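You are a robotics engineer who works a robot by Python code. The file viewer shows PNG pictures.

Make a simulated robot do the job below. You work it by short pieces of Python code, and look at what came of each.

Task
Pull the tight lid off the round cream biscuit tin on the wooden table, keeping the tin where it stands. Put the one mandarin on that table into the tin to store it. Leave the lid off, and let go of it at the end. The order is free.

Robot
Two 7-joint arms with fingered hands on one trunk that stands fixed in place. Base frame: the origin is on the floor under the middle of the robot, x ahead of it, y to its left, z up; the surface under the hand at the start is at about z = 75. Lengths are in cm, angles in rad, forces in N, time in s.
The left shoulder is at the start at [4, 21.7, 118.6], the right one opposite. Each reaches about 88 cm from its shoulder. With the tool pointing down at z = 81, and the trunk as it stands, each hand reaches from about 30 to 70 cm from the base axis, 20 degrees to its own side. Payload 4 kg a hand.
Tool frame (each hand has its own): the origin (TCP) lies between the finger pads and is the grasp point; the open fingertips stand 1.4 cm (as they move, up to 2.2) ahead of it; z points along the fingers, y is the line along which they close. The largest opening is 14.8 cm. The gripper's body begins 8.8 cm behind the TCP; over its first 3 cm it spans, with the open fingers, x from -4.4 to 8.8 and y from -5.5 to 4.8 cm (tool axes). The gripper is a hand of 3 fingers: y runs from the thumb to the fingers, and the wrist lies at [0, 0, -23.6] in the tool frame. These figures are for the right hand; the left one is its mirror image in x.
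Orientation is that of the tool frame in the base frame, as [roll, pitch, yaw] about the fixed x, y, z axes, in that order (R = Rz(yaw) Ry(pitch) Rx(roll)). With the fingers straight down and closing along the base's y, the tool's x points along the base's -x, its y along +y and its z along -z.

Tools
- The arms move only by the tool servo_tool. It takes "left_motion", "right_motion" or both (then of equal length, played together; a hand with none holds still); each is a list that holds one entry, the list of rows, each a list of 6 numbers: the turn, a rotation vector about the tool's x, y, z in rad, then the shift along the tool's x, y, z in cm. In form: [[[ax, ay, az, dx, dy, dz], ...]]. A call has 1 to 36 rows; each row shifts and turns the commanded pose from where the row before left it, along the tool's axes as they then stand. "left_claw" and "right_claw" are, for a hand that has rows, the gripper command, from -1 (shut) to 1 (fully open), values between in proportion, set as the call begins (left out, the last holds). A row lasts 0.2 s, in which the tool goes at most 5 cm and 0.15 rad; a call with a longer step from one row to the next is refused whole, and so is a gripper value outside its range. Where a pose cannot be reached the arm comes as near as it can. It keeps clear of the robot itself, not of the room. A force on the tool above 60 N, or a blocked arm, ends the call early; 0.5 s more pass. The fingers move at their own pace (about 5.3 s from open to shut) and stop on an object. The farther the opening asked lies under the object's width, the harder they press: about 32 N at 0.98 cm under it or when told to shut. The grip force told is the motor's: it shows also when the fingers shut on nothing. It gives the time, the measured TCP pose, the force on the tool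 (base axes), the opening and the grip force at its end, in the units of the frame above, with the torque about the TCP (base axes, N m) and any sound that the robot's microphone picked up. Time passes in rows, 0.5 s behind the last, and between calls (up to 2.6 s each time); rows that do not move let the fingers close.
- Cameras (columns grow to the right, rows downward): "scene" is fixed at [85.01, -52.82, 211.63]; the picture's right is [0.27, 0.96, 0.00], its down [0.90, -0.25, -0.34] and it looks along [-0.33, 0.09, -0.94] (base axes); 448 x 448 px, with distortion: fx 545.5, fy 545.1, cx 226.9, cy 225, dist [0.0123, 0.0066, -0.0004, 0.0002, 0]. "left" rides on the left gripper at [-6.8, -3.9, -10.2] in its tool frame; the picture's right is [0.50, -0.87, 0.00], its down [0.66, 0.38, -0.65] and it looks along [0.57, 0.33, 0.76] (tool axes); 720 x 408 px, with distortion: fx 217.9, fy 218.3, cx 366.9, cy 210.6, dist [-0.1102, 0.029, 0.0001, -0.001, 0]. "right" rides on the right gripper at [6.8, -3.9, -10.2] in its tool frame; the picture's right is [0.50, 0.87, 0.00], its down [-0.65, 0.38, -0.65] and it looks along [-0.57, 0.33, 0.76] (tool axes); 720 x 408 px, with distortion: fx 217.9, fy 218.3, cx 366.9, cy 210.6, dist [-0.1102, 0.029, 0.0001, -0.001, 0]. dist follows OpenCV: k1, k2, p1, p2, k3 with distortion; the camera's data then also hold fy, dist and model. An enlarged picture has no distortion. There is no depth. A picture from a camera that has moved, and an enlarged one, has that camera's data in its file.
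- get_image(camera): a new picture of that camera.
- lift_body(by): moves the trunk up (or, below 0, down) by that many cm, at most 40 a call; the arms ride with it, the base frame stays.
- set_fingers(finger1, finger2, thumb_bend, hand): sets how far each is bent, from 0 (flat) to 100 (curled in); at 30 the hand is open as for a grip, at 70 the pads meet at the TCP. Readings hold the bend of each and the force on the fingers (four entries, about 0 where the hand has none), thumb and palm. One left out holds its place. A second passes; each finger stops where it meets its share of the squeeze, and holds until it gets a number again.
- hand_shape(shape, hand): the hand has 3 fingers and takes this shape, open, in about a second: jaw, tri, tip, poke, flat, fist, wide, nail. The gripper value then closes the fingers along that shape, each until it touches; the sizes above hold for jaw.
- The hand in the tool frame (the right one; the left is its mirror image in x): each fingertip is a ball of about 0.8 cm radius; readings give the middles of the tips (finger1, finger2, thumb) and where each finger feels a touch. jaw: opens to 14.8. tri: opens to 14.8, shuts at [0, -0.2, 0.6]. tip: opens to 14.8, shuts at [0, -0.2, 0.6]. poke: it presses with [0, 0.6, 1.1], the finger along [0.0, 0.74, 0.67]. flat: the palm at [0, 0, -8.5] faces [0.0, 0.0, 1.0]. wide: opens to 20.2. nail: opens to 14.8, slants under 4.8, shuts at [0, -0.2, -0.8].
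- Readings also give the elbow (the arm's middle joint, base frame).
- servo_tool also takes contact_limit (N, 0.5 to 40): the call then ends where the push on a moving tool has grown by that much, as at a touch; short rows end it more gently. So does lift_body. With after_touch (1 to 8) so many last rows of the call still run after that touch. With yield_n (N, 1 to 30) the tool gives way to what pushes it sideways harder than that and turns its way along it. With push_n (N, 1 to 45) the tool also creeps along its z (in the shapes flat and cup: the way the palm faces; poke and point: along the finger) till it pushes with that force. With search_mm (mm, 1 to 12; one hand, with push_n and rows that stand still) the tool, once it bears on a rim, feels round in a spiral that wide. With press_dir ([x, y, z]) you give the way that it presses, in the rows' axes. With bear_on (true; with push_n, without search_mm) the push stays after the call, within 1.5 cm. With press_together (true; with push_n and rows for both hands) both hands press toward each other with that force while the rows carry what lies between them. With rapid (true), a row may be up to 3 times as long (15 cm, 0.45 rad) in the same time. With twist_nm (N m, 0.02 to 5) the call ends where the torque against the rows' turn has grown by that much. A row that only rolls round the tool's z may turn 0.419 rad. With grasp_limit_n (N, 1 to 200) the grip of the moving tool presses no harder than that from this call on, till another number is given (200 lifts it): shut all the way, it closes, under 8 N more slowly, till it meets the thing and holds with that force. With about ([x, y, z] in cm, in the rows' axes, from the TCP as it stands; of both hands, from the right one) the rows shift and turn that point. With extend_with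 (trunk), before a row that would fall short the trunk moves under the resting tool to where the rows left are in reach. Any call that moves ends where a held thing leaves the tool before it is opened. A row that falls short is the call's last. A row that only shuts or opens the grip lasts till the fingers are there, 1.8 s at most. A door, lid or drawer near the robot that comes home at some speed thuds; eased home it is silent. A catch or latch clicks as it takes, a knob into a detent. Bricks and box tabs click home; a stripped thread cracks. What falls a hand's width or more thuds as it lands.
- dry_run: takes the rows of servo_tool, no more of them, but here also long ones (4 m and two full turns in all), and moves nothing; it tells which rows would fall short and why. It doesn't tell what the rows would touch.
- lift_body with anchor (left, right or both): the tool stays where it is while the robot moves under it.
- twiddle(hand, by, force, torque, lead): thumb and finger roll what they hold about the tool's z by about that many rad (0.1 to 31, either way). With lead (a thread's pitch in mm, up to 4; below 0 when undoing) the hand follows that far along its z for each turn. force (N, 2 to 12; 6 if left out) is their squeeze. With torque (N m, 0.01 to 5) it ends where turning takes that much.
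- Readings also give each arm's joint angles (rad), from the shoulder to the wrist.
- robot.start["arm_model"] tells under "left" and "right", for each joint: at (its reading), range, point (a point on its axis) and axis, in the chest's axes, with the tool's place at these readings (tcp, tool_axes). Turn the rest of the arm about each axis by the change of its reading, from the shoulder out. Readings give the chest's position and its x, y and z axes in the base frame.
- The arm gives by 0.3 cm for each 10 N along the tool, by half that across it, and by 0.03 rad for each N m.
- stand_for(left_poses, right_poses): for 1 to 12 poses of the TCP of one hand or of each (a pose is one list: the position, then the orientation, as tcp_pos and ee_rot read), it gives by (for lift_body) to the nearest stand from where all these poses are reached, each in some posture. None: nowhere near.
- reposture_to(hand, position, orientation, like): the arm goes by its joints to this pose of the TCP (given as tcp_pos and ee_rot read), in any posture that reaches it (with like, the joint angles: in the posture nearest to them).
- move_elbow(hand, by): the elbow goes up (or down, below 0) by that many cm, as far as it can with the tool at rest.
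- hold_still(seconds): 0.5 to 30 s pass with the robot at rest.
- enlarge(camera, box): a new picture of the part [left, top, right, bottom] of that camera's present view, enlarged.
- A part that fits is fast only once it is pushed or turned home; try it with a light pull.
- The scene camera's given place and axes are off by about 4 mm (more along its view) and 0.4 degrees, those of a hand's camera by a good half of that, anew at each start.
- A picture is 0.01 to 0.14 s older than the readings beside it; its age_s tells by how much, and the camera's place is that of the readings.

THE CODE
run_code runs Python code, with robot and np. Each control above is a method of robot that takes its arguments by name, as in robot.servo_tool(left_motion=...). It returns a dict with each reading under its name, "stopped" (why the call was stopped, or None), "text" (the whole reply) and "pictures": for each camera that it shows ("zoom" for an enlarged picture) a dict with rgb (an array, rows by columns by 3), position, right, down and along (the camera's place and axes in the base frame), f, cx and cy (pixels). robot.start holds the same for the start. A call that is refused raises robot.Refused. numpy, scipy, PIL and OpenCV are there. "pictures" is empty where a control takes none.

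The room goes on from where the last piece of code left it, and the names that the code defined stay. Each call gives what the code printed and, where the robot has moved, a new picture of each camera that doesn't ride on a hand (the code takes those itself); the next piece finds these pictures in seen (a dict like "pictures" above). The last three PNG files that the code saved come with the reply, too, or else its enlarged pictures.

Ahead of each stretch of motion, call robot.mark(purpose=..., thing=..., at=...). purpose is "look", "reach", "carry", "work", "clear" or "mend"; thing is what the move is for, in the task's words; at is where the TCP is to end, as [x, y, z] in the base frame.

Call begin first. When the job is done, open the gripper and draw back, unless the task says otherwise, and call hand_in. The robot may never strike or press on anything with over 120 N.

Request:
begin()

```text
The code runs in /workdir/runs/start0.
time: 0.0
left_tcp_pos: [45.15, -3.76, 108.13]
left_ee_rot: [-3.14, -0.002, -3.14]
left_wrist_force: [-0.5, 0.1, -0.4]
left_wrist_torque: [0.0, -0.01, 0.02]
left_gripper_width: 14.8
left_gripper_force: 0.0
left_shape: jaw
left_bend: [30.0, 30.0, 30.0]
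left_finger forces: [0.0, 0.0, 0.1, 0.1, 0.1, 0.1]
left_fingertips: [[-7.1, 4.08, 0.6], [7.11, 4.09, 0.58], [0.05, -8.25, 0.56]]
left_joint angles: [1.822, 0.136, -1.482, 1.593, -2.021, 2.075, -0.789]
left_elbow: [39.09, 23.65, 128.02]
right_tcp_pos: [32.0, -41.26, 113.76]
right_ee_rot: [3.14, 0.0, 3.138]
right_wrist_force: [-0.1, 1.0, -1.1]
right_wrist_torque: [0.02, 0.0, -0.01]
right_gripper_width: 14.76
right_gripper_force: 0.0
right_shape: jaw
right_bend: [30.0, 30.0, 30.0]
right_finger forces: [0.1, 0.1, 0.0, 0.0, 0.1, 0.0]
right_fingertips: [[7.07, 4.16, 0.6], [-7.11, 4.15, 0.54], [0.03, -8.2, 0.59]]
right_joint angles: [-0.023, 2.005, 0.34, 2.073, -1.689, 1.969, 1.524]
right_elbow: [7.45, -54.45, 134.8]
trunk travel left (down, up): [-35.7, 14.9]
chest position: [0.53, -0.19, 118.54]
chest axes: [[1.0, -0.0002, -0.0037], [0.0002, 1.0, 0.002], [0.0037, -0.002, 1.0]]
at 0 s; pictures: scene
```

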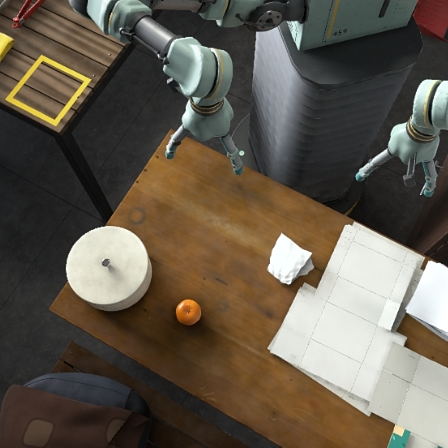

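```python
from PIL import Image
import cv2
print(robot.start.keys())
p=robot.start['pictures']['scene']
print({k:v for k,v in p.items() if k!='rgb'})
def save(pic,name,s=1):
    im=Image.fromarray(pic['rgb'])
    if s!=1: im=im.resize((int(im.width*s),int(im.height*s)),Image.LANCZOS)
    im.save(name)
z1=robot.enlarge(camera='scene',box=[55,213,167,325])
print(z1['text']); print({k:v for k,v in z1['pictures']['zoom'].items() if k!='rgb'}, z1['pictures']['zoom']['rgb'].shape)
save(z1['pictures']['zoom'],'z1.png',2)
L0=robot.get_image(camera='left'); R0=robot.get_image(camera='right')
save(L0['pictures']['left'],'l0.png',2); save(R0['pictures']['right'],'r0.png',2)
print({k:v for k,v in L0['pictures']['left'].items() if k!='rgb'})
print({k:v for k,v in R0['pictures']['right'].items() if k!='rgb'})
print(robot.start['arm_model'])
```

```text
dict_keys(['stopped', 'text', 'time', 'left_tcp_pos', 'left_ee_rot', 'left_wrist_force', 'left_wrist_torque', 'left_gripper_width', 'left_gripper_force', 'left_shape', 'left_bend', 'left_finger forces', 'left_fingertips', 'left_joint angles', 'left_elbow', 'right_tcp_pos', 'right_ee_rot', 'right_wrist_force', 'right_wrist_torque', 'right_gripper_width', 'right_gripper_force', 'right_shape', 'right_bend', 'right_finger forces', 'right_fingertips', 'right_joint angles', 'right_elbow', 'trunk travel left (down, up)', 'chest position', 'chest axes', 'pictures', 'arm_model'])
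{'position': array([ 85.01, -52.82, 211.63]), 'right': array([0.2714, 0.9625, 0.    ]), 'down': array([ 0.9034, -0.2547, -0.345 ]), 'along': array([-0.3321,  0.0936, -0.9386]), 'f': 545.5, 'cx': 226.9, 'cy': 225.0, 'fy': 545.1, 'dist': array([ 0.0123,  0.0066, -0.0004,  0.0002,  0.    ]), 'model': 'radial', 'age_s': 0.032}
4.00 times; it has an f, cx and cy of its own
{'position': array([ 85.01, -52.82, 211.63]), 'right': array([0.2714, 0.9625, 0.    ]), 'down': array([ 0.9034, -0.2547, -0.345 ]), 'along': array([-0.3321,  0.0936, -0.9386]), 'f': 2182.2, 'cx': 687.1, 'cy': 47.8, 'age_s': 0.023} (448, 448, 3)
{'position': array([ 52.05,  -7.7 , 118.36]), 'right': array([-4.992e-01, -8.665e-01, -2.000e-04]), 'down': array([-0.6541,  0.3766,  0.656 ]), 'along': array([-0.5684,  0.3276, -0.7548]), 'f': 217.9, 'cx': 366.9, 'cy': 210.6, 'fy': 218.3, 'dist': array([-1.102e-01,  2.900e-02,  1.000e-04, -1.000e-03,  0.000e+00]), 'model': 'radial', 'age_s': 0.033}
{'position': array([ 25.31, -45.35, 123.93]), 'right': array([-0.4963,  0.8682,  0.0028]), 'down': array([0.6581, 0.3741, 0.6535]), 'along': array([ 0.5663,  0.3261, -0.7569]), 'f': 217.9, 'cx': 366.9, 'cy': 210.6, 'fy': 218.3, 'dist': array([-1.102e-01,  2.900e-02,  1.000e-04, -1.000e-03,  0.000e+00]), 'model': 'radial', 'age_s': 0.036}
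{'left': {'at': [1.82265, 0.13666, -1.48178, 1.59418, -2.02179, 2.07537, -0.78924], 'range': [[-1.15192, 2.96706], [-0.40143, 2.56563], [-2.56563, 2.56563], [0.03491, 2.51327], [-2.86234, 2.86234], [-2.86234, 2.86234], [-3.00197, 3.00197]], 'point': [[3.57, 14.88, 0.07], [3.57, 21.89, 0.05], [14.07, 23.39, 2.79], [38.9, 23.93, 9.56], [42.56, 15.47, 11.35], [44.19, -3.22, 13.55], [44.22, -3.24, 8.05]], 'axis': [[0.0, -1.0, 0.002], [-0.2528, 0.0019, 0.9675], [-0.9585, -0.1368, -0.2502], [0.2635, -0.09, -0.9604], [-0.0864, 0.9894, -0.1165], [0.6061, 0.6175, 0.5014], [-0.0058, 0.0037, 1.0]], 'slides': [False, False, False, False, False, False, False], 'tcp': [44.33, -3.3, -10.02], 'tool_axes': [[-1.0, -0.0015, -0.0058], [-0.0015, 1.0, -0.0037], [0.0058, -0.0037, -1.0]]}, 'right': {'at': [-0.02234, 2.00521, 0.33999, 2.07363, -1.69, 1.96873, 1.52332], 'range': [[-1.15192, 2.96706], [-0.40143, 2.56563], [-2.56563, 2.56563], [0.03491, 2.51327], [-2.86234, 2.86234], [-2.86234, 2.86234], [-3.00197, 3.00197]], 'point': [[3.57, -14.4, 0.12], [3.57, -21.42, 0.14], [3.65, -31.35, 4.77], [6.71, -54.09, 16.43], [15.45, -51.3, 18.36], [31.07, -40.71, 19.22], [31.12, -40.73, 13.72]], 'axis': [[0.0, -1.0, 0.002], [-0.9998, 0.0, 0.0187], [0.0079, -0.9062, 0.4227], [-0.3173, 0.3986, 0.8605], [0.8271, 0.5602, 0.0455], [0.0475, 0.8635, -0.5021], [0.0081, -0.0026, -1.0]], 'slides': [False, False, False, False, False, False, False], 'tcp': [31.26, -40.78, -4.35], 'tool_axes': [[-1.0, 0.0026, -0.0081], [0.0027, 1.0, -0.0026], [0.0081, -0.0026, -1.0]]}}
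at 3 s; pictures: z1.png, l0.png, r0.png
```

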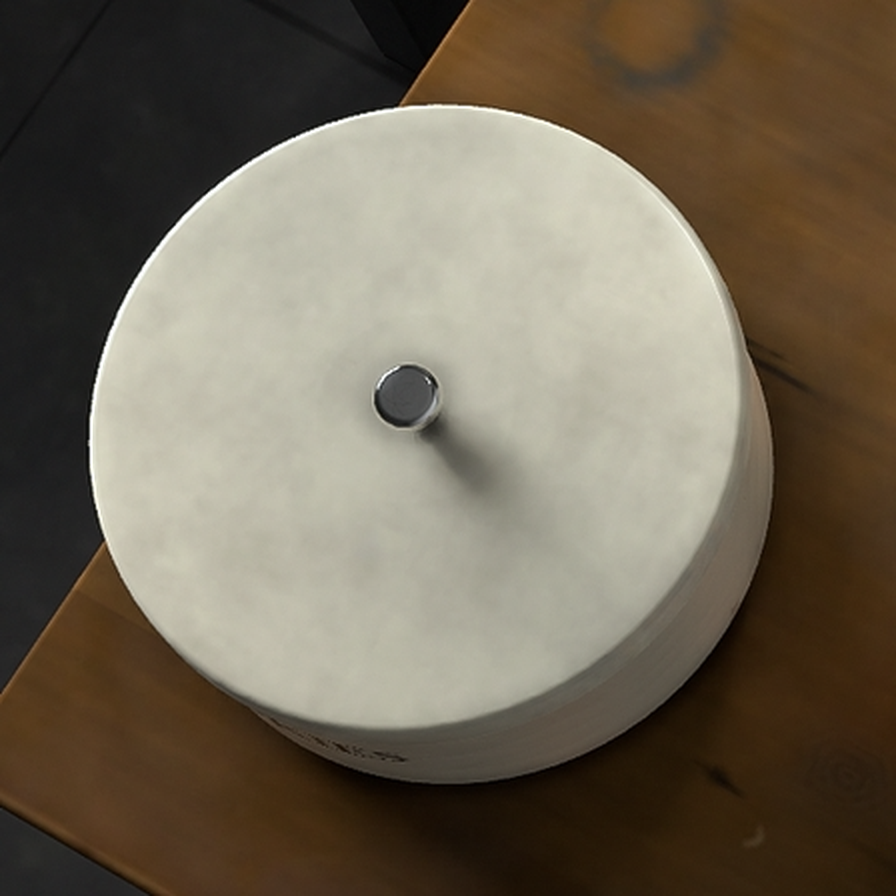

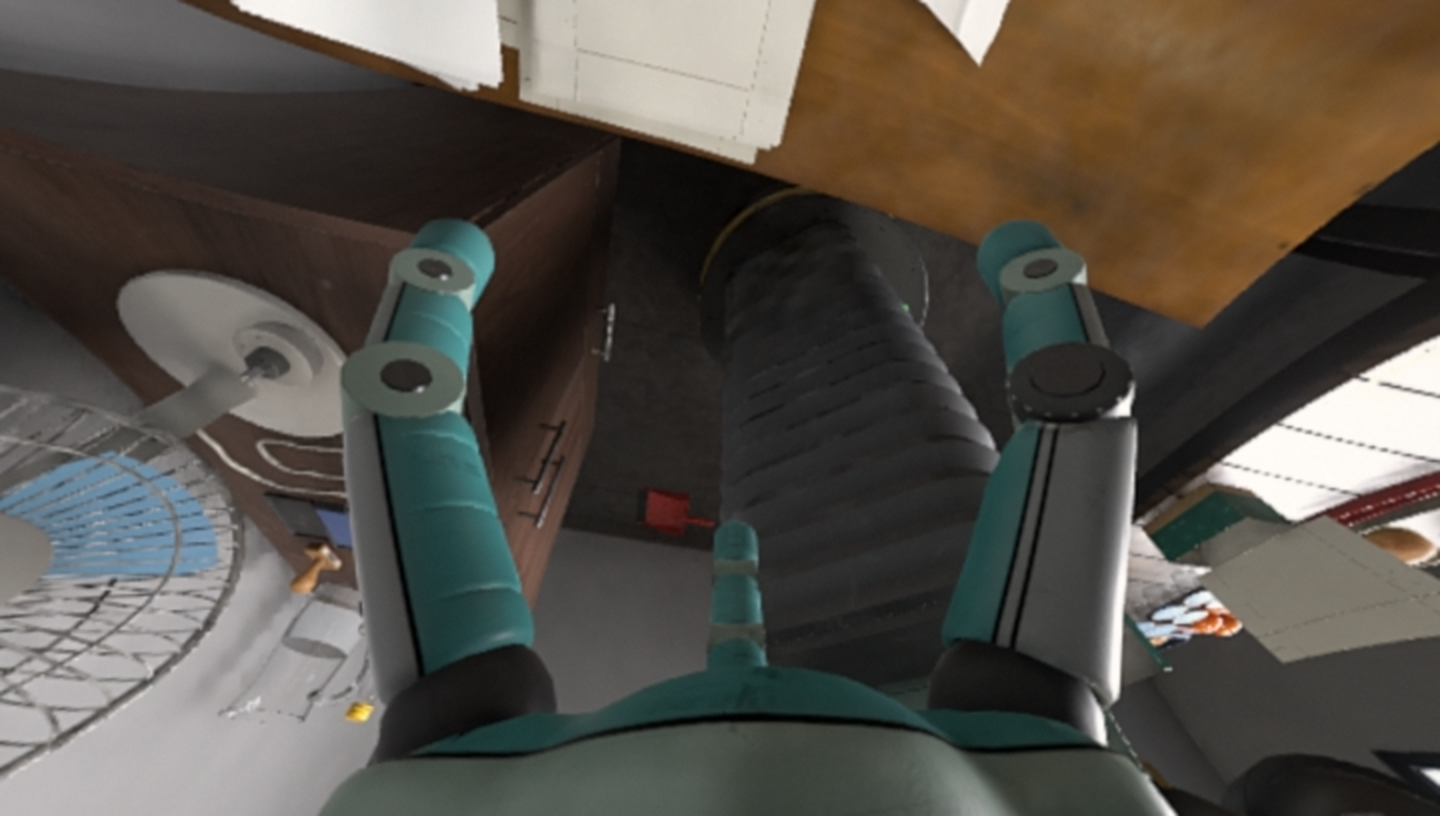

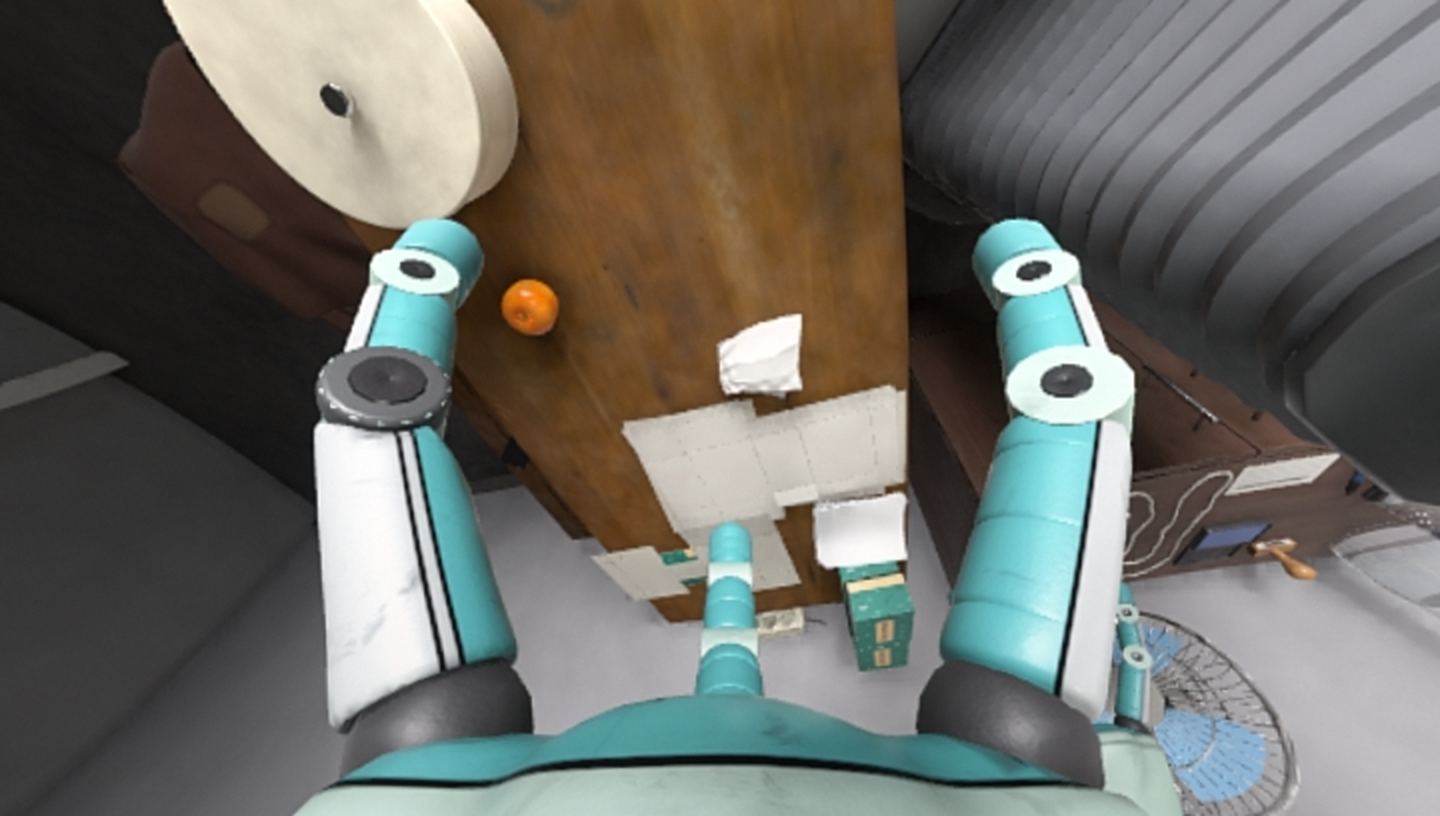

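```python
def ray(pic,u,v):
    f=pic['f']; fy=pic.get('fy',f)
    if 'dist' in pic and pic['dist'] is not None:
        K=np.array([[f,0,pic['cx']],[0,fy,pic['cy']],[0,0,1.]])
        xy=cv2.undistortPointsIter(np.array([[[u,v]]],float),K,np.array(pic['dist'],float),None,None,(cv2.TERM_CRITERIA_COUNT|cv2.TERM_CRITERIA_EPS,100,1e-9))[0,0]
    else:
        xy=np.array([(u-pic['cx'])/f,(v-pic['cy'])/fy])
    d=xy[0]*np.array(pic['right'])+xy[1]*np.array(pic['down'])+np.array(pic['along'])
    return np.array(pic['position'],float), d/np.linalg.norm(d)
def onz(pic,u,v,z):
    o,d=ray(pic,u,v); return o+d*(z-o[2])/d[2]
def proj(pic,P):
    P=np.atleast_2d(P)-np.array(pic['position'])
    c=np.stack([P@pic['right'],P@pic['down'],P@pic['along']],1)
    f=pic['f']; fy=pic.get('fy',f)
    K=np.array([[f,0,pic['cx']],[0,fy,pic['cy']],[0,0,1.]])
    d=np.array(pic['dist'],float) if 'dist' in pic else np.zeros(5)
    return cv2.projectPoints(c,np.zeros(3),np.zeros(3),K,d)[0][:,0]
def tri(*rs):
    A=np.zeros((3,3));b=np.zeros(3)
    for o,d in rs:
        M=np.eye(3)-np.outer(d,d);A+=M;b+=M@o
    P=np.linalg.solve(A,b)
    return P,[np.linalg.norm(np.cross(P-o,d)) for o,d in rs]
S=robot.start['pictures']['scene']; Z1=z1['pictures']['zoom']; RP=R0['pictures']['right']
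print('knob',tri(ray(Z1,203.5,198),ray(RP,167.5,49.5)))
print('mand',tri(ray(S,188,312),ray(RP,265,153.5)))
z2=robot.enlarge(camera='right',box=[130,0,280,150]); Z2=z2['pictures']['zoom']; save(Z2,'z2.png',2); print(Z2['rgb'].shape)
z3=robot.enlarge(camera='scene',box=[155,275,230,350]); Z3=z3['pictures']['zoom']; save(Z3,'z3.png',2)
z4=robot.enlarge(camera='scene',box=[90,245,165,320]); Z4=z4['pictures']['zoom']; save(Z4,'z4.png',2)
```

```text
knob (array([ 41.37641642, -71.10561603,  84.89972408]), [np.float64(0.2588706644091299), np.float64(0.25887066440910383)])
mand (array([ 56.89821182, -55.00175068,  76.93546122]), [np.float64(0.05872135442219579), np.float64(0.05872135442218889)])
(411, 720, 3)
at 7 s; pictures: z2.png, z3.png, z4.png
```

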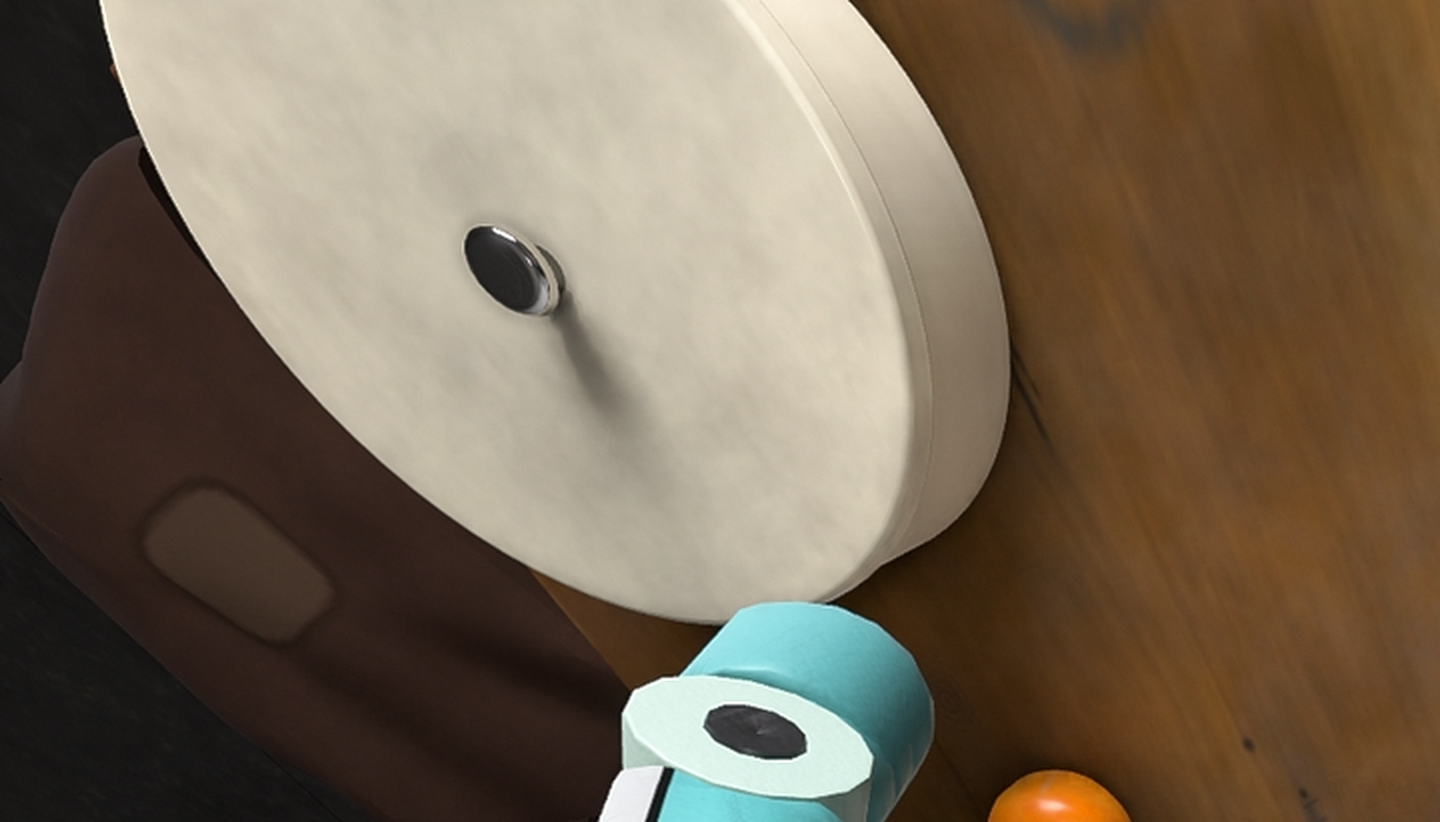

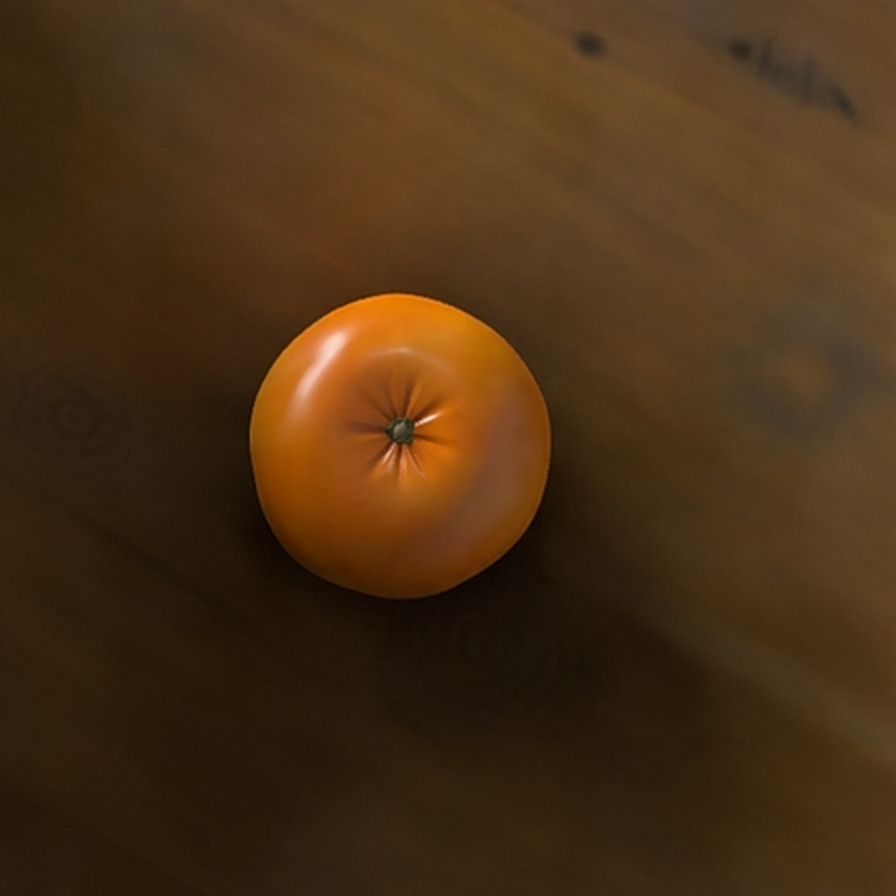

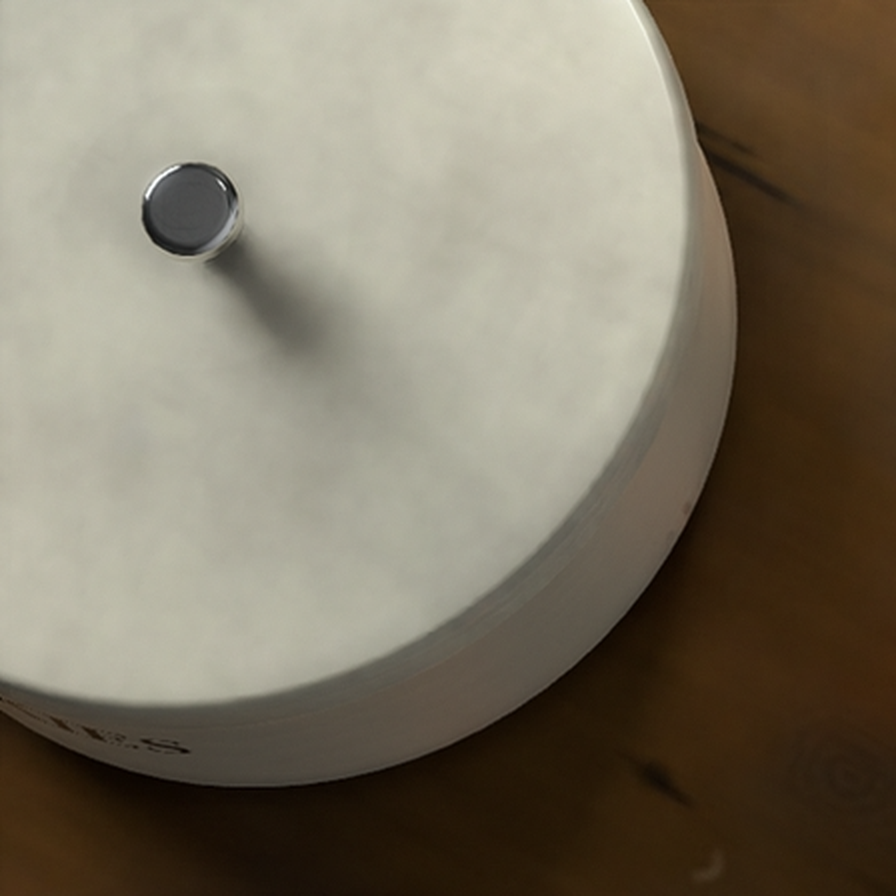

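```python
from scipy.optimize import least_squares
from scipy.spatial.transform import Rotation as Rot
topZ1=np.array([(90,440),(110,335),(165,243),(250,163),(340,119),(440,104),(540,120),(630,168),(700,247),(742,350),(735,460),(690,565),(610,650),(500,712),(390,730),(290,716),(200,668),(130,590),(100,520)])/2
botZ1=np.array([(773,480),(765,410),(760,575),(720,650),(660,712),(580,760),(500,781),(440,784),(360,770),(300,742)])/2
topZ2=np.array([(101,0),(125,100),(165,190),(215,272),(300,380),(400,478),(530,570),(620,607),(700,624),(880,540),(912,420),(900,300),(850,170),(790,70),(735,0)])/2
botZ2=np.array([(850,0),(910,80),(965,180),(1000,280),(1011,370),(1000,450),(975,500)])/2
seamZ2=np.array([(762,0),(830,97),(880,195),(915,290),(932,390),(926,470)])/2
def circ(pic,pts,z):
    P=np.array([onz(pic,u,v,z)[:2] for u,v in pts])
    r=least_squares(lambda x:np.linalg.norm(P-x[:2],axis=1)-x[2],[41,-71,10])
    return r.x.round(2),np.std(r.fun).round(3)
for z in [81,82,83,84]:
    print(z,circ(Z1,topZ1,z),circ(Z2,topZ2,z))
for z in [73,74,75,76]:
    print('bot',z,circ(Z1,botZ1,z),circ(Z2,botZ2,z))
print('knob',tri(ray(Z4,94.5,104.3),ray(Z2,252,134)))
print('dot',tri(ray(Z3,294.5,22),ray(Z2,624,372.5)))
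for uv in [(171,131),(420,255),(50,310),(310,448),(290,258),(270,347),(345,226),(268,268),(283,234)]:
    print(uv,onz(S,*uv,75).round(1))
print(robot.stand_for(right_poses=[[41.4,-71,84,3.14,0,2.2]]))
for yaw in [-1.19]:
    Rm=Rot.from_euler('z',yaw)*Rot.from_euler('y',np.pi/2+0.1)
    for d in [10,15,20,25,30]:
        for roll in [0,np.pi/2,np.pi,-np.pi/2]:
            e=(Rm*Rot.from_euler('z',roll)).as_euler('xyz')
            r=robot.stand_for(left_poses=[[41.4-d*np.cos(yaw),-71-d*np.sin(yaw),80,*e]])
            print(d,round(roll,2),r['text'][:100])
```

```text
81 (array([ 40.73, -71.25,  10.08]), np.float64(0.052)) (array([ 42.2 , -72.72,  10.74]), np.float64(0.065))
82 (array([ 41.06, -71.1 ,  10.  ]), np.float64(0.052)) (array([ 41.81, -72.08,  10.49]), np.float64(0.063))
83 (array([ 41.4 , -70.96,   9.92]), np.float64(0.051)) (array([ 41.42, -71.44,  10.24]), np.float64(0.062))
84 (array([ 41.74, -70.82,   9.85]), np.float64(0.051)) (array([ 41.02, -70.81,   9.99]), np.float64(0.06))
bot 73 (array([ 41.3 , -70.99,   9.69]), np.float64(0.044)) (array([ 42.  , -72.27,  10.4 ]), np.float64(0.019))
bot 74 (array([ 41.62, -70.86,   9.62]), np.float64(0.043)) (array([ 41.67, -71.74,  10.2 ]), np.float64(0.018))
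bot 75 (array([ 41.93, -70.73,   9.55]), np.float64(0.043)) (array([ 41.35, -71.21,   9.99]), np.float64(0.018))
bot 76 (array([ 42.25, -70.6 ,   9.48]), np.float64(0.043)) (array([ 41.02, -70.68,   9.79]), np.float64(0.017))
knob (array([ 41.41960011, -71.08827343,  85.00713763]), [np.float64(0.21367111988634885), np.float64(0.21367111988633172)])
dot (array([ 49.15608816, -48.79875546,  74.57628389]), [np.float64(0.024126073373151525), np.float64(0.024126073373143236)])
(171, 131) [  4.9 -46.8  75. ]
(420, 255) [58.4  7.1 75. ]
(50, 310) [ 46.6 -88.3  75. ]
(310, 448) [ 94.9 -35.6  75. ]
(290, 258) [ 50.  -25.8  75. ]
(270, 347) [ 70.4 -37.7  75. ]
(345, 226) [45.5 -9.  75. ]
(268, 268) [ 51.  -32.2  75. ]
(283, 234) [ 43.2 -25.6  75. ]
{'stopped': None, 'text': 'by: None', 'by': None, 'pictures': {}}
10 0 by: None
10 1.57 by: None
10 3.14 by: None
10 -1.57 by: None
15 0 by: None
15 1.57 by: None
15 3.14 by: None
15 -1.57 by: None
20 0 by: None
20 1.57 by: None
20 3.14 by: None
20 -1.57 by: None
25 0 by: None
25 1.57 by: None
25 3.14 by: None
25 -1.57 by: None
30 0 by: None
30 1.57 by: None
30 3.14 by: None
30 -1.57 by: None
at 11 s; pictures: scene
```

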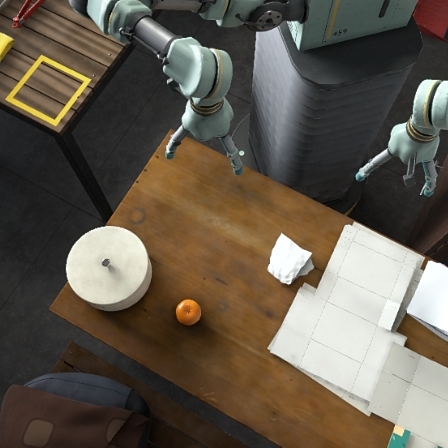

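```python
AM=robot.start['arm_model']
def fk(q,hand='right',chest=None,full=False):
    m=AM[hand]; R=np.eye(3); t=np.zeros(3); pts=[]
    for i in range(7):
        a=np.array(m['axis'][i]);a=a/np.linalg.norm(a);p=np.array(m['point'][i])
        pts.append(R@p+t)
        Ri=Rot.from_rotvec(a*(q[i]-m['at'][i])).as_matrix(); ti=p-Ri@p
        t=R@ti+t; R=R@Ri
    C=np.array(robot.start['chest axes']).T; c=np.array(robot.start['chest position'] if chest is None else chest)
    P=C@(R@np.array(m['tcp'])+t)+c; T=C@R@np.array(m['tool_axes']).T
    if full: return P,T,[C@p+c for p in pts]
    return P,T
print(fk(robot.start['right_joint angles'],full=True))
def ori(yaw,tilt,az):
    # tool down with ee yaw, then leaned so that fingers point outward along azimuth az by tilt
    R0=Rot.from_euler('xyz',[np.pi,0,yaw])
    ax=np.array([np.sin(az),-np.cos(az),0])
    return Rot.from_rotvec(ax*tilt)*R0
azk=np.arctan2(-71+21.7,41.4-4); azm=np.arctan2(-55+21.7,56.9-4)
print(azk,azm,ori(0,0.3,azk).as_matrix()[:,2])
for tilt in [0,0.1,0.2,0.3]:
    out=[]
    for yaw in np.arange(0,6.28,0.5236):
        r=robot.stand_for(right_poses=[[41.4,-71,84.5,*ori(yaw,tilt,azk).as_euler('xyz')]])
        out.append(r['by'])
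    print('knob',tilt,out)
for tilt in [0,0.1,0.2,0.3]:
    out=[]
    for yaw in np.arange(0,6.28,0.5236):
        r=robot.stand_for(right_poses=[[56.9,-55,77,*ori(yaw,tilt,azm).as_euler('xyz')]])
        out.append(r['by'])
    print('mand',tilt,out)
```

```text
(array([ 31.75649279, -40.95597514, 113.979392  ]), array([[-1.00002942e+00,  4.20590443e-03,  3.20535443e-03],
       [ 4.13647775e-03,  9.99999967e-01,  6.43744447e-04],
       [-3.19631321e-03,  6.36104502e-04, -1.00003968e+00]]), [array([  4.097564, -14.590954, 118.617991]), array([  4.09623793, -21.610994  , 118.62395098]), array([  4.19437712, -31.55123866, 123.23164312]), array([  7.30050849, -54.31761035, 134.82803728]), array([ 16.05048325, -51.53875344, 136.72890647]), array([ 31.68186894, -40.96243533, 137.55035117]), array([ 31.70494358, -40.96459924, 132.05008773])])
-0.9218007677983957 -0.56182128147095 [ 0.17860842 -0.23543837 -0.95533649]
knob 0 [None, None, None, None, None, None, None, None, None, None, None, None]
knob 0.1 [-10.0, -10.0, -10.0, -10.0, -10.0, -10.0, -10.0, -10.0, -10.0, -10.0, -10.0, -10.0]
knob 0.2 [-10.0, -10.0, -10.0, -10.0, -10.0, -10.0, -10.0, -10.0, -10.0, -10.0, -10.0, -10.0]
knob 0.3 [-10.0, -10.0, -10.0, -10.0, -10.0, -10.0, -10.0, -10.0, -10.0, -10.0, -10.0, -10.0]
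mand 0 [None, None, None, None, None, None, None, None, None, None, None, None]
mand 0.1 [-10.0, -10.0, -10.0, -10.0, -10.0, -10.0, -10.0, -10.0, -10.0, -10.0, -10.0, -10.0]
mand 0.2 [-20.0, -20.0, -20.0, -20.0, -20.0, -20.0, -20.0, -20.0, -20.0, -20.0, -20.0, -20.0]
mand 0.3 [-20.0, -20.0, -20.0, -20.0, -20.0, -20.0, -20.0, -20.0, -20.0, -20.0, -20.0, -20.0]
at 22 s; pictures: scene
```

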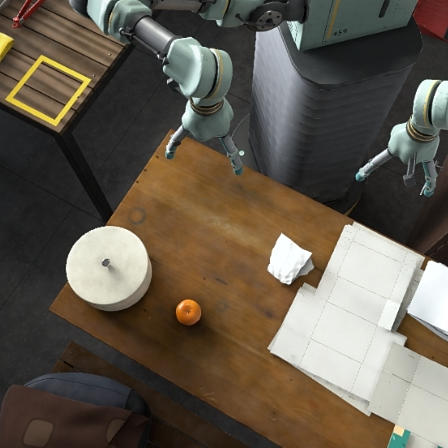

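```python
from scipy.spatial.transform import Slerp
from scipy.interpolate import CubicSpline, PchipInterpolator
last=robot.start
def pose(r=None,hand='right'):
    r=r or last
    return np.array(r[hand+'_tcp_pos'],float),Rot.from_euler('xyz',r[hand+'_ee_rot'])
def rows_from(poses):
    rows=[]
    for (p0,R0_),(p1,R1) in zip(poses[:-1],poses[1:]):
        rows.append([float(x) for x in [*(R0_.inv()*R1).as_rotvec(),*R0_.inv().apply(np.array(p1)-np.array(p0))]])
    return rows
def path(wps,n):
    P=np.array([w[0] for w in wps],float); Rs=Rot.concatenate([w[1] for w in wps])
    seg=np.linalg.norm(np.diff(P,axis=0),axis=1)+1e-6
    s=np.r_[0,np.cumsum(seg)]; s/=s[-1]
    t=np.linspace(0,1,n+1); u=np.clip(3*t**2-2*t**3,0,1)
    ip=PchipInterpolator(s,P); sl=Slerp(s,Rs)
    return [(ip(x),sl(x)) for x in u]
def show(r,hand='right'):
    print('stopped:',r['stopped'],'t',r['time'])
    for k in ['tcp_pos','ee_rot','wrist_force','wrist_torque','gripper_width','gripper_force','finger forces','fingertips','joint angles','elbow']:
        print(' ',k,r.get(hand+'_'+k))
    print(' chest',r.get('chest position'))
    for k in r:
        if k not in robot.start: print(' ',k,r[k])
p0,Rr0=pose()
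for tilt in [0,0.05,0.1,0.15,0.2]:
    Rk=ori(np.pi-0.2,tilt,azk)
    r=robot.dry_run(right_motion=[rows_from([(p0,Rr0),([41.4,-71.1,92],Rk),([41.4,-71.1,85],Rk)])])
    print(tilt,r['text'])
for tilt in [0.1,0.2,0.3]:
    Rk=ori(np.pi,tilt,azm)
    r=robot.dry_run(right_motion=[rows_from([(p0,Rr0),([56.9,-55,86],Rk),([56.9,-55,77.5],Rk)])])
    print(tilt,r['text'])
```

```text
0 right hand would fall short: row 2 (row 2: joint 1 at its end (1 is at the shoulder); short by 4.4 cm and 0.0 rad; another posture of the arm reaches the last pose; with extend_with the robot looks for a place from which the rows are in reach)
right fingertips at the last pose, as now bent (base frame): [[35.3, -65.6, 84.5], [49.2, -68.4, 84.5], [39.8, -79.0, 84.5]]
0.05 right hand would fall short: row 2 (row 2: joint 1 at its end (1 is at the shoulder); short by 2.0 cm and 0.0 rad; another posture of the arm reaches the last pose; with extend_with the robot looks for a place from which the rows are in reach)
right fingertips at the last pose, as now bent (base frame): [[35.3, -65.6, 84.1], [49.2, -68.4, 84.7], [39.8, -79.1, 84.8]]
0.1 every row is in reach
right fingertips at the last pose, as now bent (base frame): [[35.4, -65.7, 83.7], [49.2, -68.4, 84.8], [39.8, -79.1, 85.1]]
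0.15 every row is in reach
right fingertips at the last pose, as now bent (base frame): [[35.4, -65.7, 83.3], [49.2, -68.4, 84.9], [39.8, -79.1, 85.4]]
0.2 every row is in reach
right fingertips at the last pose, as now bent (base frame): [[35.5, -65.8, 82.9], [49.3, -68.4, 85.1], [39.8, -79.0, 85.6]]
0.1 right hand would fall short: row 1, 2 (row 1: joint 1 at its end (1 is at the shoulder); short by 3.1 cm and 0.0 rad; another posture of the arm reaches the last pose; with extend_with the robot looks for a place from which the rows are in reach)
right fingertips at the last pose, as now bent (base frame): [[49.9, -50.8, 76.2], [64.1, -50.8, 77.4], [57.0, -63.1, 77.5]]
0.2 right hand would fall short: row 1, 2 (row 1: joint 1 at its end (1 is at the shoulder); short by 1.3 cm and 0.0 rad; another posture of the arm reaches the last pose; with extend_with the robot looks for a place from which the rows are in reach)
right fingertips at the last pose, as now bent (base frame): [[50.1, -50.9, 75.4], [64.1, -50.8, 77.8], [57.0, -63.1, 77.9]]
0.3 right hand would fall short: row 2 (row 2: joint 1 at its end (1 is at the shoulder); short by 8.4 cm and 0.0 rad; another posture of the arm reaches the last pose; with extend_with the robot looks for a place from which the rows are in reach)
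right fingertips at the last pose, as now bent (base frame): [[50.3, -51.1, 74.6], [64.0, -50.8, 78.2], [56.9, -63.1, 78.4]]
at 26 s; pictures: scene
```

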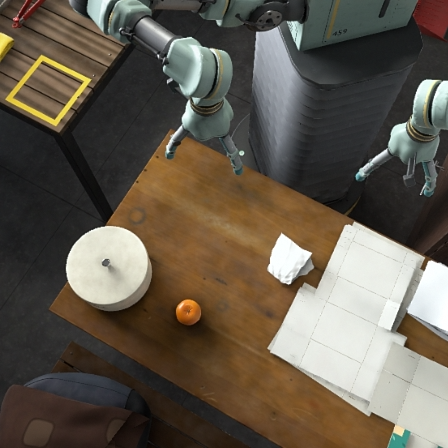

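```python
LP=L0['pictures']['left']
print('fan hub',tri(ray(LP,2,277),ray(RP,570,352)))
for z in [75,80,85]: print('fan base',onz(LP,125,178,z).round(1), 'cab corner',onz(LP,235,125,z).round(1))
print('boxes',onz(RP,430,290,75).round(1),onz(RP,450,285,75).round(1))
rng=np.array(AM['right']['range'])
def ik(P,Rm,q0,dz=0):
    c=np.array(robot.start['chest position'])+[0,0,dz]
    def f(q):
        p,T=fk(q,chest=c)
        return np.r_[(p-P),30*(Rot.from_matrix(T).inv()*Rm).as_rotvec(),0.03*(q-q0)]
    r=least_squares(f,np.clip(q0,rng[:,0]+0.11,rng[:,1]-0.11),bounds=(rng[:,0]+0.1,rng[:,1]-0.1))
    return r.x,np.linalg.norm(r.fun[:6]),fk(r.x,chest=c,full=True)[2][3]
q0=np.array(robot.start['right_joint angles'])
for dz in [-10,-15,-20]:
    print('dz',dz)
    for name,P,Rm in [('knob0',[41.4,-71.1,85],ori(np.pi,0,azk)),('knob.05',[41.4,-71.1,85],ori(np.pi,0.05,azk)),('knob.1',[41.4,-71.1,85],ori(np.pi,0.1,azk)),('above0',[41.4,-71.1,92],ori(np.pi,0.0,azk)),('above.05',[41.4,-71.1,92],ori(np.pi,0.05,azk)),('lid',[32,-45,78],ori(np.pi,0.05,azk)),('mand.1',[56.9,-55,77.5],ori(np.pi,0.1,azm)),('mand.2',[56.9,-55,77.5],ori(np.pi,0.2,azm)),('in.15',[41.4,-71.1,78],ori(np.pi,0.15,azk))]:
        q,e,el=ik(np.array(P),Rm,q0,dz); print('  ',name,q.round(2),round(e,2),el.round(1))
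```

```text
fan hub (array([ 53.93205926,  35.32189062, 107.66612937]), [np.float64(1.1643855257102687), np.float64(1.16438552571026)])
fan base [59.8 59.1 75. ] cab corner [52.9 22.9 75. ]
fan base [58.9 51.4 80. ] cab corner [52.8 19.4 80. ]
fan base [58.  43.7 85. ] cab corner [52.7 15.9 85. ]
boxes [88.7 23.7 75. ] [81.3 28.9 75. ]
dz -10
   knob0 [-1.05  2.02  0.39  0.77 -1.34  1.53  0.53] 0.0 [ 20.1 -54.  114.6]
   knob.05 [-0.98  1.96  0.44  0.88 -1.47  1.48  0.65] 0.0 [ 18.1 -54.9 114.7]
   knob.1 [-0.9   1.92  0.41  0.99 -1.54  1.41  0.75] 0.0 [ 16.6 -55.5 115.1]
   above0 [-0.91  2.04  0.42  0.72 -1.51  1.74  0.45] 0.0 [ 19.7 -53.6 117.2]
   above.05 [-0.81  2.    0.39  0.85 -1.56  1.66  0.56] 0.0 [ 17.8 -54.3 117.8]
   lid [-0.52  1.69  0.17  2.18 -2.16  1.46  1.84] 0.0 [  9.  -57.8 111.3]
   mand.1 [-1.05  2.46  0.    1.23 -0.69  0.76  1.11] 4.01 [ 30.2 -44.6 120.1]
   mand.2 [-1.05  2.46  0.    1.27 -0.74  0.63  1.23] 2.71 [ 30.2 -44.7 120. ]
   in.15 [ 0.69  1.25 -0.48  1.04 -2.56  1.83  0.63] 0.0 [ 14.3 -55.8 100.4]
dz -15
   knob0 [-0.95  2.02  0.43  0.74 -1.49  1.69  0.48] 0.0 [ 19.6 -53.9 111.4]
   knob.05 [-0.85  1.98  0.4   0.87 -1.54  1.61  0.59] 0.0 [ 17.7 -54.6 111.9]
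   knob.1 [-0.76  1.95  0.37  0.97 -1.6   1.55  0.69] 0.0 [ 16.1 -55.1 112.2]
   above0 [-0.85  2.1   0.39  0.62 -1.55  1.89  0.33] 0.0 [ 20.5 -52.6 114.2]
   above.05 [-0.74  2.06  0.36  0.77 -1.59  1.8   0.46] 0.0 [ 18.3 -53.4 114.9]
   lid [-0.17  1.62  0.05  2.2  -2.18  1.74  1.68] 0.0 [  7.4 -58.1 105.1]
   mand.1 [-1.05  2.47  0.06  1.09 -0.75  0.98  1.02] 1.62 [ 30.4 -44.3 115.2]
   mand.2 [-1.05  2.47  0.06  1.13 -0.77  0.85  1.11] 0.1 [ 30.4 -44.3 115.2]
   in.15 [-0.89  1.89  0.39  1.07 -1.57  1.3   0.86] 0.0 [ 15.6 -55.9 109.4]
dz -20
   knob0 [-0.87  2.07  0.4   0.67 -1.54  1.83  0.38] 0.0 [ 20.  -53.1 108.5]
   knob.05 [-0.76  2.03  0.37  0.81 -1.58  1.74  0.5 ] 0.0 [ 18.  -53.9 109.1]
   knob.1 [-0.67  2.    0.34  0.92 -1.63  1.68  0.61] 0.0 [ 16.3 -54.5 109.3]
   above0 [-0.89  2.19  0.36  0.39 -1.58  2.09  0.11] 0.0 [ 23.  -50.8 110.2]
   above.05 [-0.74  2.13  0.34  0.62 -1.61  1.95  0.31] 0.0 [ 19.8 -52.  111.8]
   lid [ 0.01  1.73 -0.03  2.2  -2.05  1.76  1.65] 0.0 [  7.1 -57.7 104.2]
   mand.1 [-1.05  2.44  0.21  0.94 -0.94  1.24  0.96] 0.0 [ 30.1 -44.8 110.1]
   mand.2 [-1.05  2.25  0.57  1.12 -1.46  1.24  1.24] 0.0 [ 26.3 -49.  108.4]
   in.15 [-0.73  1.9   0.35  1.07 -1.65  1.44  0.81] 0.0 [ 14.8 -55.8 106.4]
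at 26 s; pictures: none, as the robot has not moved
```

```python
Z5=robot.enlarge(camera='left',box=[0,110,320,408])['pictures']['zoom']; save(Z5,'z5.png',2)
Z6=robot.enlarge(camera='right',box=[480,230,720,408])['pictures']['zoom']; save(Z6,'z6.png',2)
print(Z5['rgb'].shape,Z6['rgb'].shape)
```

```text
(411, 720, 3) (411, 720, 3)
at 29 s; pictures: z5.png, z6.png
```

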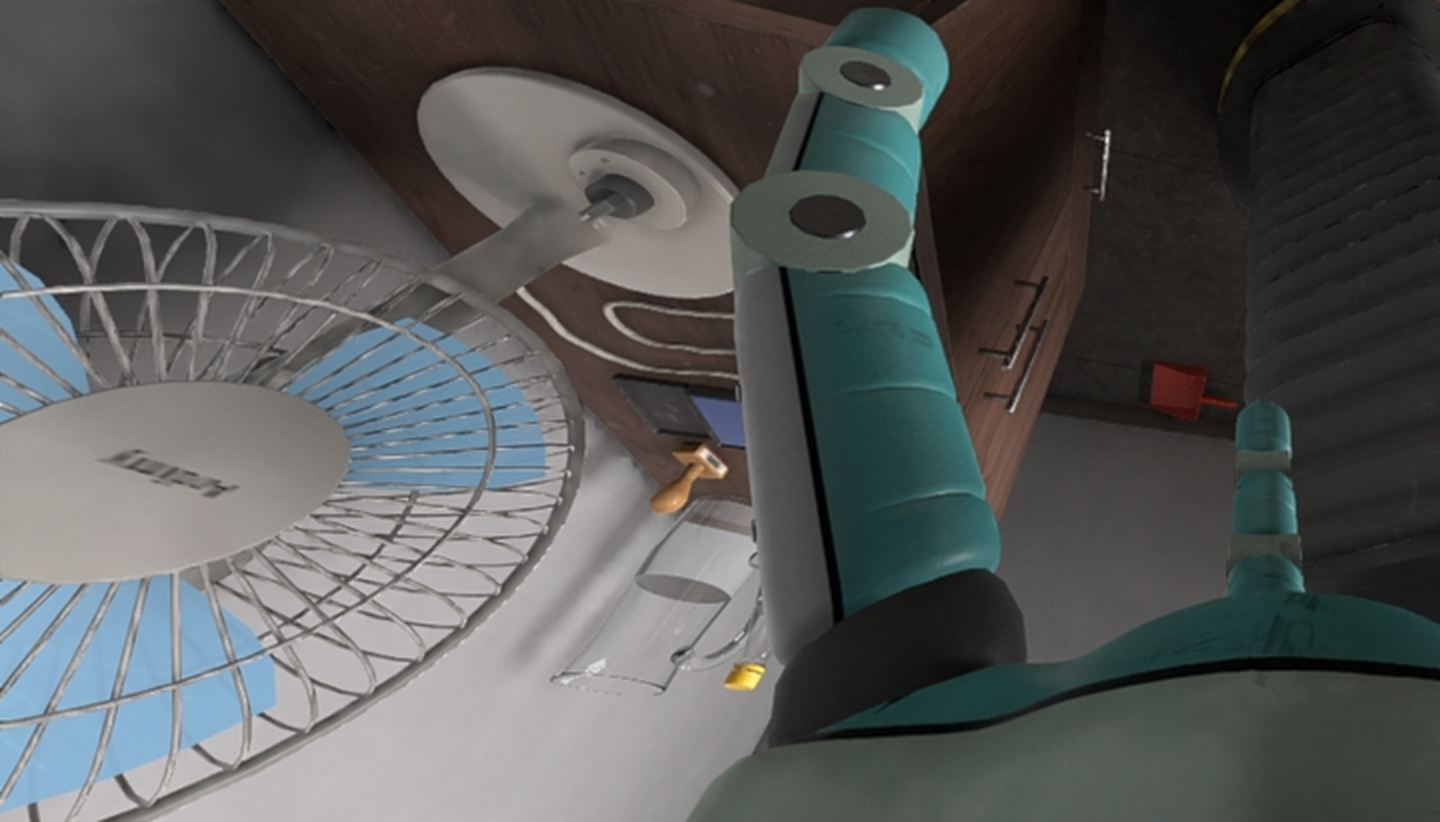

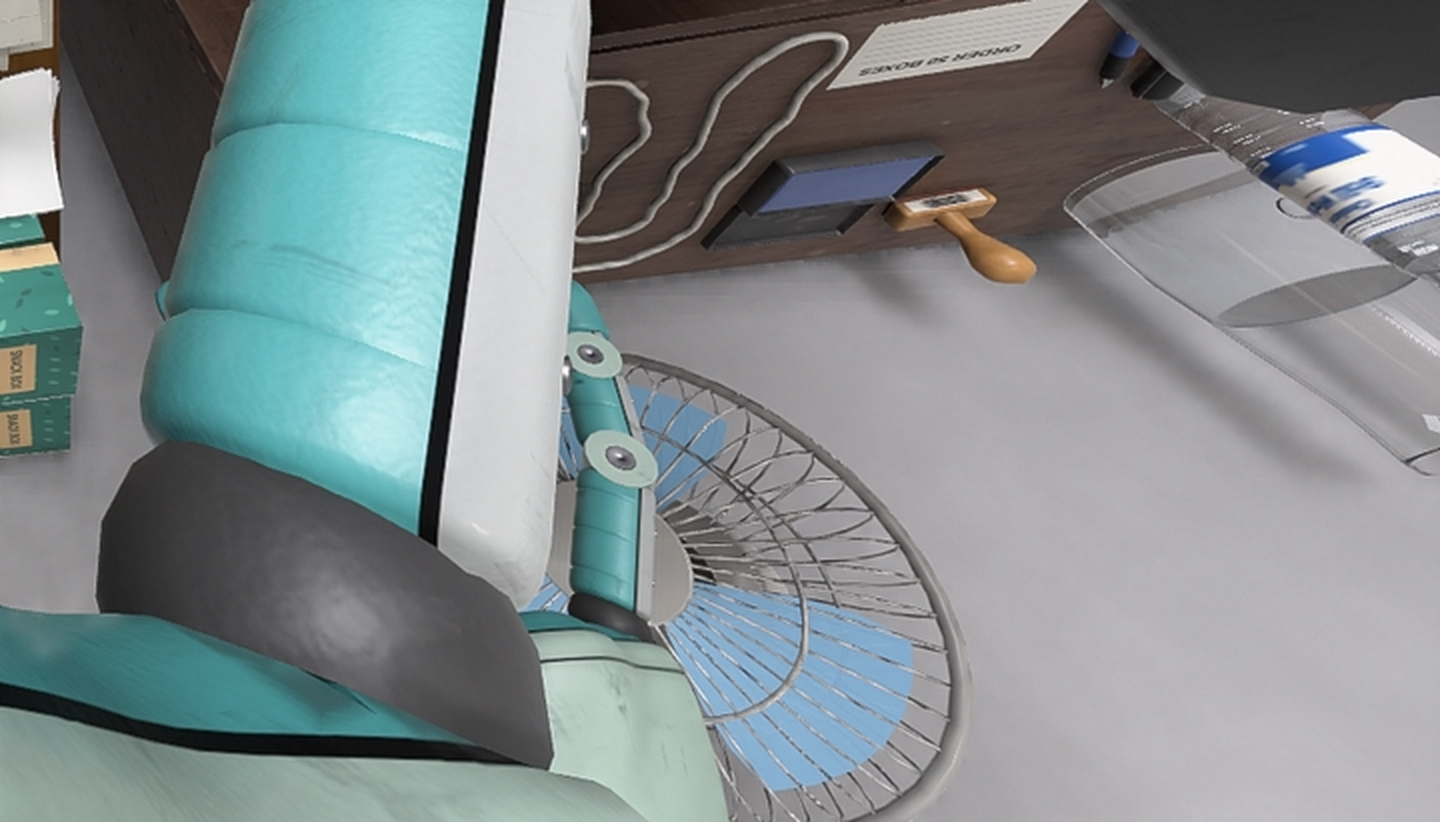

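```python
print('hub',tri(ray(Z5,170/2,475/2),ray(Z6,612/2,552/2)))
print('stamp',tri(ray(Z5,668/2,500/2),ray(Z6,1010/2,265/2)))
r5=np.array([(20,207),(200,220),(400,268),(520,335),(578,430),(540,550),(420,670),(280,755),(130,815)])/2
r6=np.array([(640,360),(740,400),(850,485),(925,580),(962,690),(940,780),(890,815)])/2
def res(x):
    c=x[:3]; n=np.array([np.cos(x[3])*np.cos(x[4]),np.sin(x[3])*np.cos(x[4]),np.sin(x[4])]); out=[]
    for pic,pts in [(Z5,r5),(Z6,r6)]:
        for u,v in pts:
            o,d=ray(pic,u,v); P=o+d*((c-o)@n)/(d@n); out.append(np.linalg.norm(P-c)-x[5])
    return out
f=least_squares(res,[54,42,108,-2,0,20]); print(f.x.round(2),np.std(f.fun))
qa=np.array([1.0,1.1,-0.8,1.0,-2.3,1.8,0.6])
for dz in [0,-10]:
  for qa in [np.array([1.6,1.1,1.2,1.0,2.0,1.5,0.6]),np.array([1.6,1.1,-1.2,1.0,-2.0,1.5,0.6])]:
    print('dz',dz,qa)
    for name,P,Rm in [('knob0',[41.4,-71.1,85],ori(np.pi,0,azk)),('knob.1',[41.4,-71.1,85],ori(np.pi,0.1,azk)),('lid',[32,-45,78],ori(np.pi,0.05,azk)),('mand.2',[56.9,-55,77.5],ori(np.pi,0.2,azm)),('in.15',[41.4,-71.1,78],ori(np.pi,0.15,azk))]:
        q,e,el=ik(np.array(P),Rm,qa,dz); print('  ',name,q.round(2),round(e,2),el.round(1))
```

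```text
hub (array([ 56.52650147,  42.87698041, 106.4494893 ]), [np.float64(0.11198742984651794), np.float64(0.11198742984650455)])
stamp (array([32.49244839, 87.64353233, 85.83182946]), [np.float64(0.18681799992819986), np.float64(0.1868179999282326)])
[ 57.4   46.58 106.46  -1.62  -0.11  13.46] 0.11908002700853457
dz 0 [1.6 1.1 1.2 1.  2.  1.5 0.6]
   knob0 [ 1.15  0.64  1.23  0.67  1.57  2.02 -0.32] 0.0 [ 29.7 -45.8 108.3]
   knob.1 [ 1.18  0.52  1.39  0.91  1.5   1.89 -0.42] 0.0 [ 32.2 -42.4 107.7]
   lid [ 1.38 -0.15  1.98  2.05  1.57  1.49 -0.88] 0.0 [ 39.7 -19.  110.5]
   mand.2 [1.04 0.18 1.17 0.91 1.84 1.7  0.08] 0.0 [ 35.3 -30.9 101.8]
   in.15 [ 0.97  0.51  1.32  0.87  1.82  1.78 -0.28] 0.0 [ 29.6 -42.1 102.1]
dz 0 [ 1.6  1.1 -1.2  1.  -2.   1.5  0.6]
   knob0 [ 1.24  1.19 -1.42  0.67 -2.01  1.65  0.53] 0.0 [ 19.6 -54.5 113.8]
   knob.1 [ 1.21  1.3  -1.43  0.91 -2.01  1.5   0.75] 0.0 [ 16.1 -56.  114.5]
   lid [ 1.01  1.44 -1.57  2.05 -2.34  1.32  1.91] 0.0 [ 10.5 -57.5 114.6]
   mand.2 [ 1.12  0.92 -1.34  0.91 -2.19  1.33  1.21] 0.0 [ 26.4 -48.9 108.5]
   in.15 [ 1.01  1.24 -1.38  0.87 -1.91  1.25  0.85] 0.0 [ 16.7 -55.2 111.3]
dz -10 [1.6 1.1 1.2 1.  2.  1.5 0.6]
   knob0 [ 1.47  0.6   1.38  0.76  1.11  2.07 -0.48] 0.0 [ 32.4 -44.8 106.2]
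   knob.1 [ 1.51  0.5   1.48  0.99  1.13  1.89 -0.51] 0.0 [ 34.6 -41.9 106.9]
   lid [ 1.74 -0.1   2.01  2.18  1.35  1.31 -0.88] 0.0 [ 40.4 -20.5 113.6]
   mand.2 [ 1.26  0.12  1.28  1.08  1.52  1.85 -0.14] 0.0 [ 38.5 -28.7  98.3]
   in.15 [ 1.3   0.47  1.47  1.04  1.4   1.83 -0.49] 0.0 [ 34.2 -40.8 100.4]
dz -10 [ 1.6  1.1 -1.2  1.  -2.   1.5  0.6]
   knob0 [ 1.54  1.25 -1.52  0.76 -2.22  1.93  0.46] 0.0 [ 18.3 -55.4 108.4]
   knob.1 [ 1.49  1.35 -1.45  0.99 -2.23  1.82  0.64] 0.0 [ 15.1 -56.6 108. ]
   lid [ 1.26  1.55 -1.52  2.18 -2.27  1.64  1.74] 0.0 [  7.9 -58.  107.6]
   mand.2 [ 1.31  1.02 -1.39  1.08 -2.25  1.56  1.19] 0.0 [ 25.2 -51.1 103.6]
   in.15 [ 1.27  1.36 -1.44  1.04 -2.08  1.52  0.82] 0.0 [ 14.3 -56.7 105.9]
at 29 s; pictures: none, as the robot has not moved
```

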